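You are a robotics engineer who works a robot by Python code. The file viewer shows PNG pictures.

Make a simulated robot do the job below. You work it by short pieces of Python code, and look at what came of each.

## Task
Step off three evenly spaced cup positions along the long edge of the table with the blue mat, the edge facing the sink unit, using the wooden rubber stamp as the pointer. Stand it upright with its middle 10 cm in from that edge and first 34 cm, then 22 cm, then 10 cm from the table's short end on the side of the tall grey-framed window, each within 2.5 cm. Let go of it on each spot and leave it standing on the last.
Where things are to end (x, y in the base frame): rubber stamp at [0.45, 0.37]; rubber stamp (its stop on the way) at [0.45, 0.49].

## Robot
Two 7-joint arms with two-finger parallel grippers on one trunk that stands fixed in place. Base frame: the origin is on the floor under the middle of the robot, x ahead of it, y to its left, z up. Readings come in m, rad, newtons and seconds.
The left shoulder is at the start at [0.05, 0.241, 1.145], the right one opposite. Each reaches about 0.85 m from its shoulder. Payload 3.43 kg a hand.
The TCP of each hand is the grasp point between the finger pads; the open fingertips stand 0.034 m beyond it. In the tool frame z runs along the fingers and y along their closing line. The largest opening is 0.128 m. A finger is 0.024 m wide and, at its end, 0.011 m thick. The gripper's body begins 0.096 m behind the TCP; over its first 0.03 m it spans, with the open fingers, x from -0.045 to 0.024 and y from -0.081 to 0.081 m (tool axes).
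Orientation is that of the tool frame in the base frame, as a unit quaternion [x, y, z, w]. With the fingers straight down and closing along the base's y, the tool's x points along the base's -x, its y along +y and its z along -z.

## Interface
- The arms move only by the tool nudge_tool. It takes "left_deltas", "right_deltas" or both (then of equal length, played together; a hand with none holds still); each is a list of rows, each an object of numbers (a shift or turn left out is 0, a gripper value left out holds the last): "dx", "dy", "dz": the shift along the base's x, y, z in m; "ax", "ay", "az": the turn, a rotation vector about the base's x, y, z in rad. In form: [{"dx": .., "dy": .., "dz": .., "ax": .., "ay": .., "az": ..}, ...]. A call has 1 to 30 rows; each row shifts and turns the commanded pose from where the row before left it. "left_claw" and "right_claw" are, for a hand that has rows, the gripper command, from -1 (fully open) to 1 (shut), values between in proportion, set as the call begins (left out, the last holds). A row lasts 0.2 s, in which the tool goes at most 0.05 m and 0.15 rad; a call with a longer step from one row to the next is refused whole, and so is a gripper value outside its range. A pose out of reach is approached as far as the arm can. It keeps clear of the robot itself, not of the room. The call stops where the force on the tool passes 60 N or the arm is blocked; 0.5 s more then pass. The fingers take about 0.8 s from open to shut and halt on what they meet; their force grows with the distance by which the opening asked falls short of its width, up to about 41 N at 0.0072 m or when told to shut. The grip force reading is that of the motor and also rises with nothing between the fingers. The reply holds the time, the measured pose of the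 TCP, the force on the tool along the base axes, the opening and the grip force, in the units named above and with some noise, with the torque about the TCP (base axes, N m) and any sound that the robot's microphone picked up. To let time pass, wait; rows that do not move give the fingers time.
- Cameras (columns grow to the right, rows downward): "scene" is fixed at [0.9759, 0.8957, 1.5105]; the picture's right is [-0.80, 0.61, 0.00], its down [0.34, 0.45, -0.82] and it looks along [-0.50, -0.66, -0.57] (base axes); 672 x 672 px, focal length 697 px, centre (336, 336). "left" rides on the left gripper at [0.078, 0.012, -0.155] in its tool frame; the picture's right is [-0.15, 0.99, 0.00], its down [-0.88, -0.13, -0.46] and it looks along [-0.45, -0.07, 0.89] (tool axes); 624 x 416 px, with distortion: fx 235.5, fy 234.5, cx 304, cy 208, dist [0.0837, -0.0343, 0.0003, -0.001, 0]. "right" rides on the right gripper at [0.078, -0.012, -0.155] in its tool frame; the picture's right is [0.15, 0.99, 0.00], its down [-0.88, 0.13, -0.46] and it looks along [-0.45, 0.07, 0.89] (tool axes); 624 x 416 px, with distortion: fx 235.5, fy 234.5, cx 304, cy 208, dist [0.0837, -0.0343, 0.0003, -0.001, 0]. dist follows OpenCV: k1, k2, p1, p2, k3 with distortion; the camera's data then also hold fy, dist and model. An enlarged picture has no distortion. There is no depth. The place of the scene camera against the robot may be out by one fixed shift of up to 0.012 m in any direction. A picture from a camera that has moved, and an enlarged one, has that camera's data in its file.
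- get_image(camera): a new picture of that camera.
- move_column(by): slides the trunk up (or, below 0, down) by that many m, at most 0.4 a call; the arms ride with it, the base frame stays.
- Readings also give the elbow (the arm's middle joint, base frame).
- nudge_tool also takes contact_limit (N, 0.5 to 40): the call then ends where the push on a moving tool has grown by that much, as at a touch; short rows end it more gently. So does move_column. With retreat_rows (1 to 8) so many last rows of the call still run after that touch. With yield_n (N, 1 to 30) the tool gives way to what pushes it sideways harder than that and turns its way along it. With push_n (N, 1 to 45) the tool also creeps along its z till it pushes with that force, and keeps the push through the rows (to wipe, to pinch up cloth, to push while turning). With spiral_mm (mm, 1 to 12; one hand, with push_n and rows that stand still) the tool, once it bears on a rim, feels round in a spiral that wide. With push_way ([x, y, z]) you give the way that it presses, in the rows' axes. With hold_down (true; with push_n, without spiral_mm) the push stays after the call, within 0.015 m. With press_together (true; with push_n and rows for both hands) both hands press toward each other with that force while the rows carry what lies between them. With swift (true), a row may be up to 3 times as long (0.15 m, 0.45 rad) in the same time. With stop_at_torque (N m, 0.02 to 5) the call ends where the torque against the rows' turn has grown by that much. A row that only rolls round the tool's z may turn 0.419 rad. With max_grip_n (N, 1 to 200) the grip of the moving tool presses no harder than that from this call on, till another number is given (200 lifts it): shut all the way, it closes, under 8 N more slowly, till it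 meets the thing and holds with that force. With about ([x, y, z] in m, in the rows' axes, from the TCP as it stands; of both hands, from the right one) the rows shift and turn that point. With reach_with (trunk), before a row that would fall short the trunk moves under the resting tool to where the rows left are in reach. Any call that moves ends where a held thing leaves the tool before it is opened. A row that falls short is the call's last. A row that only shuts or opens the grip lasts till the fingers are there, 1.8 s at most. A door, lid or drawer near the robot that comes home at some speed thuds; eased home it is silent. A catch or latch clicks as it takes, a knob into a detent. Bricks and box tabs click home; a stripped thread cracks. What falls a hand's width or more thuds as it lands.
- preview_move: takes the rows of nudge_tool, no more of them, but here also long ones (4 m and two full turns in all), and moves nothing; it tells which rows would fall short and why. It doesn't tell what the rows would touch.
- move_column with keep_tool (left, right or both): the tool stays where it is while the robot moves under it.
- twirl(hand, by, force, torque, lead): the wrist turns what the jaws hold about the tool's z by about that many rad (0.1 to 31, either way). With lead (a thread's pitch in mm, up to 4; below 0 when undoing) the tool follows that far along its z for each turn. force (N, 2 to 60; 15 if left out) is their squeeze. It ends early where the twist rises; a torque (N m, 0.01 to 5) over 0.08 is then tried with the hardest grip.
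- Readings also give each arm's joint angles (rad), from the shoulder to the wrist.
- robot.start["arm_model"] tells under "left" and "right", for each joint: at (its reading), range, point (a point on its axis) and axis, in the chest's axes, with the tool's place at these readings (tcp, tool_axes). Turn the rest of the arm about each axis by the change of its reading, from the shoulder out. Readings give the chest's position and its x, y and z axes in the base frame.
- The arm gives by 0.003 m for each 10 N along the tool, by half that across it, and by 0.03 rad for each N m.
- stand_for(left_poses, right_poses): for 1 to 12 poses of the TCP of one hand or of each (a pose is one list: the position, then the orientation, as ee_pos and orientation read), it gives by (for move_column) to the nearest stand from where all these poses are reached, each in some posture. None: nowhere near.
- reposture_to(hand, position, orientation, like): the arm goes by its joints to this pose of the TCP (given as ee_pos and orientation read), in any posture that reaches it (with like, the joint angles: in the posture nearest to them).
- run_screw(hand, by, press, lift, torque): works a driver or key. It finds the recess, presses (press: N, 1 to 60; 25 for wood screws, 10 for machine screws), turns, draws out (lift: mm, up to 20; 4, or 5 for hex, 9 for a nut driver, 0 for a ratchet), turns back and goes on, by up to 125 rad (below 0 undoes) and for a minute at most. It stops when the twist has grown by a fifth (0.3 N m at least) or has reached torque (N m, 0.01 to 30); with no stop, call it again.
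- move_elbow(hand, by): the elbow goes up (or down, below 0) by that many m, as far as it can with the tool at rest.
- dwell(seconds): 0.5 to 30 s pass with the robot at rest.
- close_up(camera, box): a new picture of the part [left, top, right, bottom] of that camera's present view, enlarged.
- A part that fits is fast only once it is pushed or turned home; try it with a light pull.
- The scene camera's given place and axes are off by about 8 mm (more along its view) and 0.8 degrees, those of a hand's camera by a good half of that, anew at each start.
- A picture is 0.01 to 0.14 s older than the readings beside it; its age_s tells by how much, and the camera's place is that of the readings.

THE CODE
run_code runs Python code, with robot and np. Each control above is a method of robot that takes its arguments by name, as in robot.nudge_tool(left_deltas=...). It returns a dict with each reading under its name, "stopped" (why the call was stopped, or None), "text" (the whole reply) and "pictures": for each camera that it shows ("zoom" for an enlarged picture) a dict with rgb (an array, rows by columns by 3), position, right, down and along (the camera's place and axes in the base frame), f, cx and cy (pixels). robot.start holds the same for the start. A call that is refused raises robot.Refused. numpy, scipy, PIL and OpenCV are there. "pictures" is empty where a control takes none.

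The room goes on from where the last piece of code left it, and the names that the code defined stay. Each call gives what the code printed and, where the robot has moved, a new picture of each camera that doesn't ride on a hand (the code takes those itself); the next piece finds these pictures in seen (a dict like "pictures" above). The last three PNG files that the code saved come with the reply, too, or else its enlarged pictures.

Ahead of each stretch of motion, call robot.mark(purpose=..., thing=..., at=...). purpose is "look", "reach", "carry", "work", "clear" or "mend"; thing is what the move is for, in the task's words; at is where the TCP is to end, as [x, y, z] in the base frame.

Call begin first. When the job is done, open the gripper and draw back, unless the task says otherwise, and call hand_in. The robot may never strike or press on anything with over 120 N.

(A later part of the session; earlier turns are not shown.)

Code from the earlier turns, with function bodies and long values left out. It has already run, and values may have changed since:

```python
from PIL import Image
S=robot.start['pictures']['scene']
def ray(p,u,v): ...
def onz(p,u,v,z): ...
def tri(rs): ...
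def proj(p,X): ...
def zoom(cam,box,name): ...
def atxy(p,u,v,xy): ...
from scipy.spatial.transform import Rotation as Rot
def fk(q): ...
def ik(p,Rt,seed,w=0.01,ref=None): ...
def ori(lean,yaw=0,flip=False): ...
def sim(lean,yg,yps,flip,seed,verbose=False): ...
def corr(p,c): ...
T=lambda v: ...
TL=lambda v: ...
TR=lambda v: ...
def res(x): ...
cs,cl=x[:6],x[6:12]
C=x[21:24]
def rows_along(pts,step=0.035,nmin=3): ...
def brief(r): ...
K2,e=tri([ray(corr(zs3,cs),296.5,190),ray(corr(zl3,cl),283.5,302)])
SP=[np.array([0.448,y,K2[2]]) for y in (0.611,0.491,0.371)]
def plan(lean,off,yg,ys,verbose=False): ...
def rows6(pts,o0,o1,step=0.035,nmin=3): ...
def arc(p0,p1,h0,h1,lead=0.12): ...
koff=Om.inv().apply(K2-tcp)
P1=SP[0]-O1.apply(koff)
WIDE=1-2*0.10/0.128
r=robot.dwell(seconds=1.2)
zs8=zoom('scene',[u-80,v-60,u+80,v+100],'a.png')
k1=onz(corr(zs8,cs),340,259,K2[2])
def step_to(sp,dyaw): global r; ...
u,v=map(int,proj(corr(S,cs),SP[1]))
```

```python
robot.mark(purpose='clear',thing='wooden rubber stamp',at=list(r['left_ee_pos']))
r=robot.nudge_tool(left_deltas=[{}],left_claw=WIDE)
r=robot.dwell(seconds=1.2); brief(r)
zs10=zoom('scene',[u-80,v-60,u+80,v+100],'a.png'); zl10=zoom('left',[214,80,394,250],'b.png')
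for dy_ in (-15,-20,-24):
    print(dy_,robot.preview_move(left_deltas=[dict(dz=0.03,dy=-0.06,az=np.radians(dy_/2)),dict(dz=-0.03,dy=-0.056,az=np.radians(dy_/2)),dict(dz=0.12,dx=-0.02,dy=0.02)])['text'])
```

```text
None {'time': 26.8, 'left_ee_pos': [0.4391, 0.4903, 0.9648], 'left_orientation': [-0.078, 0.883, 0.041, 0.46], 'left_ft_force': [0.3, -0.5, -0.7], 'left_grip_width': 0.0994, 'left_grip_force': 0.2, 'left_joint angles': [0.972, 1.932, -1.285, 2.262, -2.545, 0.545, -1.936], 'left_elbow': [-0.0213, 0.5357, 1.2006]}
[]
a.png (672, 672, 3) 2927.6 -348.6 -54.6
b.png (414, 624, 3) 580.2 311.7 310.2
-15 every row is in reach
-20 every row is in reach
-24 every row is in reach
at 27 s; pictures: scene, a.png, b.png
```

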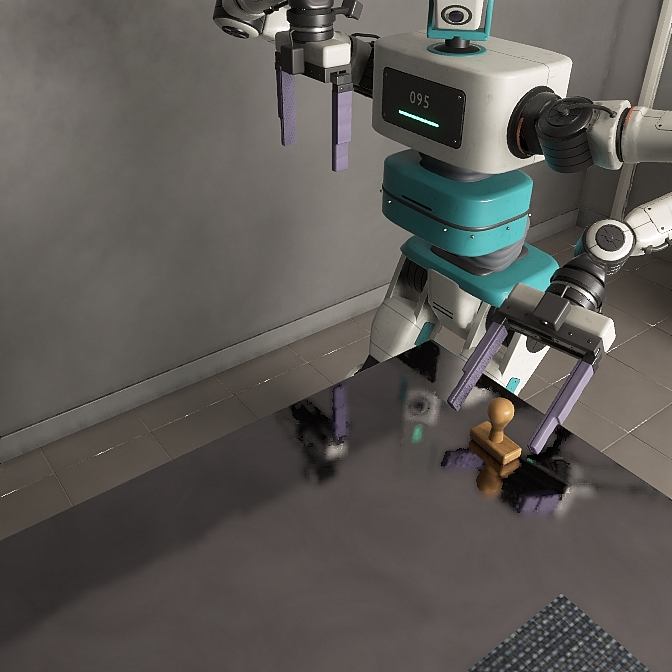

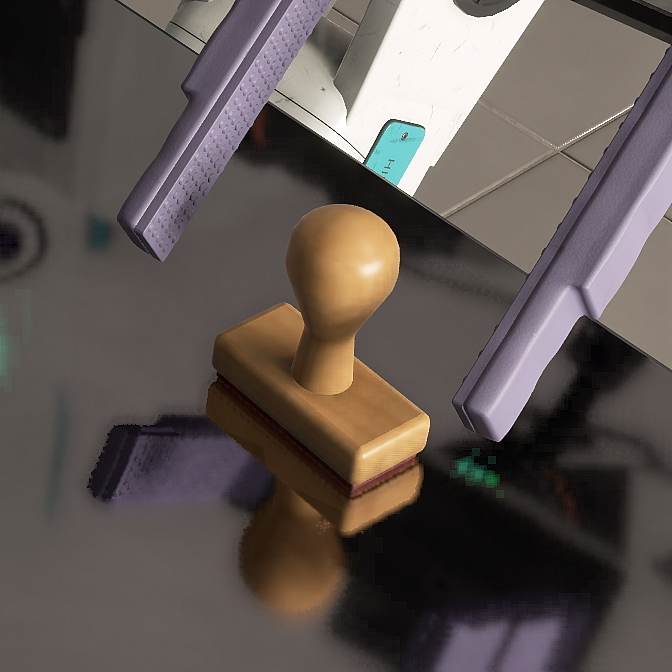

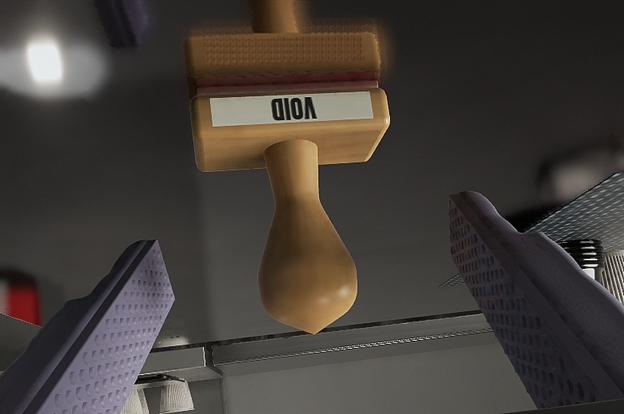

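```python
k2=onz(corr(zs10,cs),343,260,K2[2]); print('spot 2',k2,k2[:2]-C[:2])
assert np.abs(k2[:2]-C[:2]-[0.10,0.22]).max()<0.01
step_to(SP[2],-20)
u,v=map(int,proj(corr(S,cs),SP[2]))
zs11=zoom('scene',[u-80,v-60,u+80,v+100],'a.png'); zl11=zoom('left',[214,80,394,250],'b.png')
```

```text
spot 2 [0.449  0.493  0.9599] [0.1029 0.2214]
None {'time': 30.2, 'left_ee_pos': [0.439, 0.4903, 0.9647], 'left_orientation': [-0.078, 0.883, 0.04, 0.46], 'left_ft_force': [0.1, 0.4, -0.3], 'left_grip_width': 0.0301, 'left_grip_force': 18.3, 'left_joint angles': [0.972, 1.932, -1.285, 2.262, -2.545, 0.545, -1.936], 'left_elbow': [-0.0213, 0.5357, 1.2006]}
["left joints allow a turn about the tool's z of: [1.396, -5.934]"]
8 every row is in reach [0.4392 0.3726 0.9647]
None {'time': 32.3, 'left_ee_pos': [0.4384, 0.3726, 0.9726], 'left_orientation': [0.076, 0.883, -0.041, 0.46], 'left_ft_force': [-0.4, 0.5, -0.2], 'left_grip_width': 0.0301, 'left_grip_force': 17.1, 'left_joint angles': [0.888, 1.878, -1.159, 2.391, -2.398, 0.456, -2.183], 'left_elbow': [-0.0057, 0.5427, 1.2016]}
["left joints allow a turn about the tool's z of: [1.396, -5.585]"]
None {'time': 33.2, 'left_ee_pos': [0.4386, 0.3722, 0.9654], 'left_orientation': [0.076, 0.883, -0.041, 0.462], 'left_ft_force': [-0.4, 0.8, 1.8], 'left_grip_width': 0.0301, 'left_grip_force': 17.3, 'left_joint angles': [0.897, 1.866, -1.196, 2.386, -2.457, 0.452, -2.149], 'left_elbow': [-0.0025, 0.5417, 1.1998]}
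["left joints allow a turn about the tool's z of: [1.222, -5.585]"]
a.png (672, 672, 3) 2927.6 -58.8 147.0
b.png (414, 624, 3) 580.2 311.7 310.2
at 33 s; pictures: scene, a.png, b.png
```

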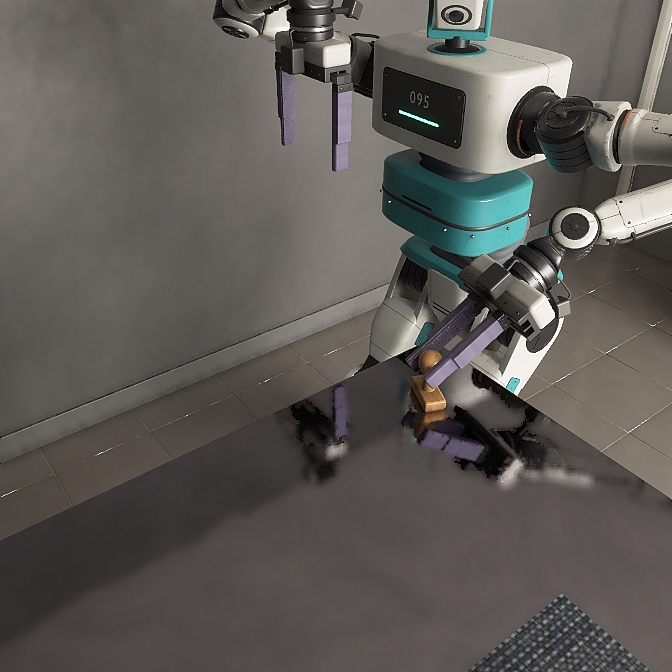

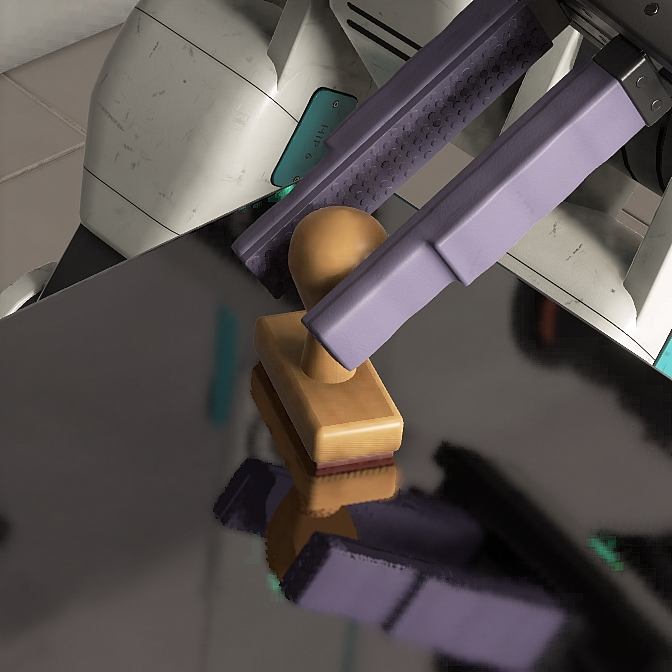

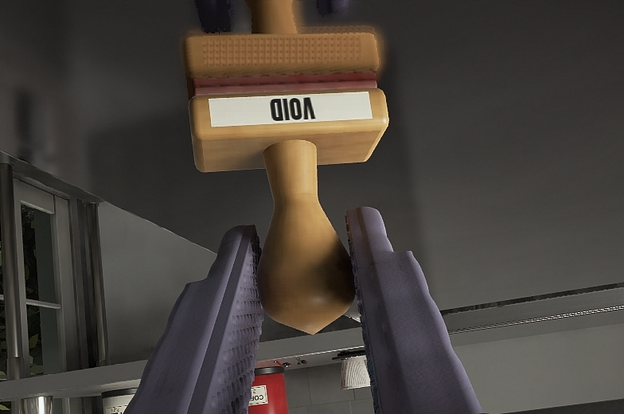

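```python
tcp=np.array(r['left_ee_pos']); Pe=tcp+[-0.025,0.01,0.15]
rows=rows_along([tcp,Pe],0.035)
pv=robot.preview_move(left_deltas=rows)['text']; print(pv); assert 'every row' in pv
robot.mark(purpose='clear',thing='wooden rubber stamp',at=Pe.tolist())
r=robot.nudge_tool(left_deltas=[{}],left_claw=-1); brief(r)
assert r['left_grip_width']>0.08
r=robot.nudge_tool(left_deltas=rows); brief(r)
zs12=zoom('scene',[u-80,v-60,u+80,v+100],'a.png')
Lf=robot.get_image(camera='left')['pictures']['left']
Image.fromarray(Lf['rgb']).resize((1248,832),Image.LANCZOS).save('b.png')
```

```text
every row is in reach
None {'time': 34.8, 'left_ee_pos': [0.4394, 0.3724, 0.9619], 'left_orientation': [0.077, 0.884, -0.039, 0.46], 'left_ft_force': [-0.9, -0.1, 0.7], 'left_grip_width': 0.1279, 'left_grip_force': 0.1, 'left_joint angles': [0.895, 1.861, -1.199, 2.388, -2.466, 0.459, -2.145], 'left_elbow': [0.0002, 0.5439, 1.1944]}
["left joints allow a turn about the tool's z of: [1.222, -5.585]"]
None {'time': 36.4, 'left_ee_pos': [0.4142, 0.383, 1.1134], 'left_orientation': [0.076, 0.884, -0.038, 0.459], 'left_ft_force': [0.3, -0.9, -1.3], 'left_grip_width': 0.1279, 'left_grip_force': 0.0, 'left_joint angles': [0.885, 2.149, -0.679, 2.374, -1.424, 0.581, -2.772], 'left_elbow': [-0.0643, 0.507, 1.2576]}
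["left joints allow a turn about the tool's z of: [0.175, -6.283]"]
a.png (672, 672, 3) 2927.6 -58.8 147.0
at 36 s; pictures: scene, a.png, b.png
```

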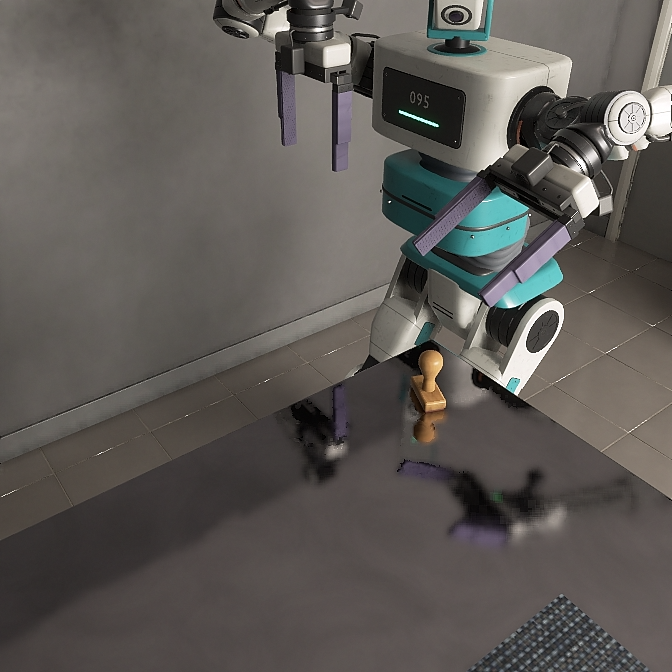

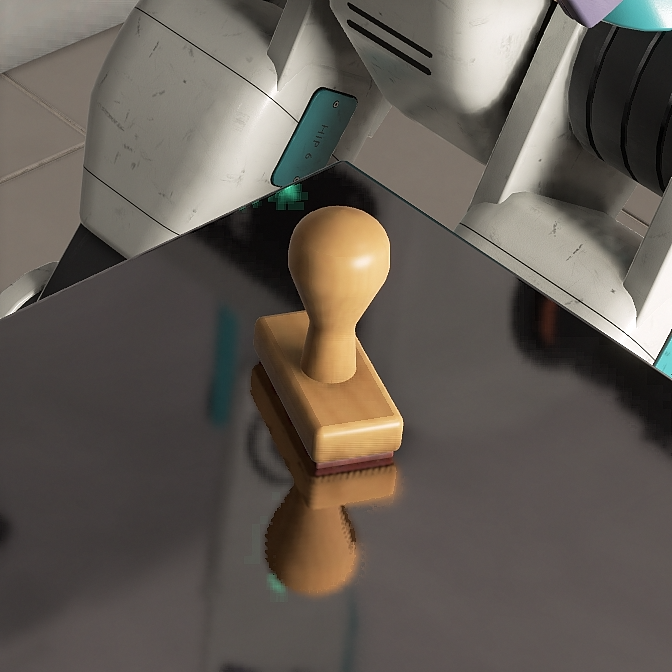

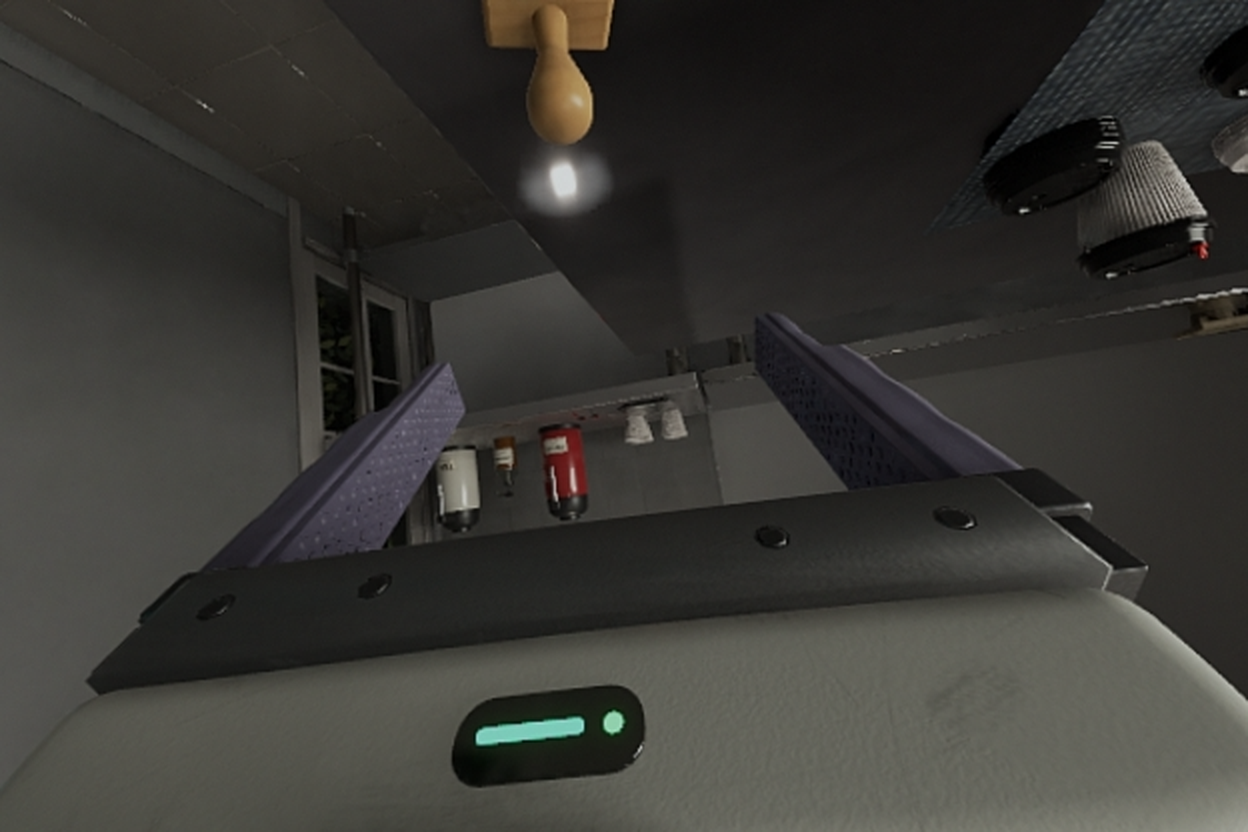

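```python
k3,e=tri([ray(corr(zs12,cs),339,256),ray(corr(Lf,cl),280,53)]); print(k3,e,k3[:2]-C[:2], onz(corr(zs12,cs),345,160,C[2]))
```

```text
[0.4488 0.3703 0.9602] [np.float64(0.0013208832760793513), np.float64(0.0013208832760793505)] [0.1026 0.0987] [0.3447 0.2717 0.8963]
at 36 s; pictures: none, as the robot has not moved
```

Request:
hand_in()

```text
Handed in.
```

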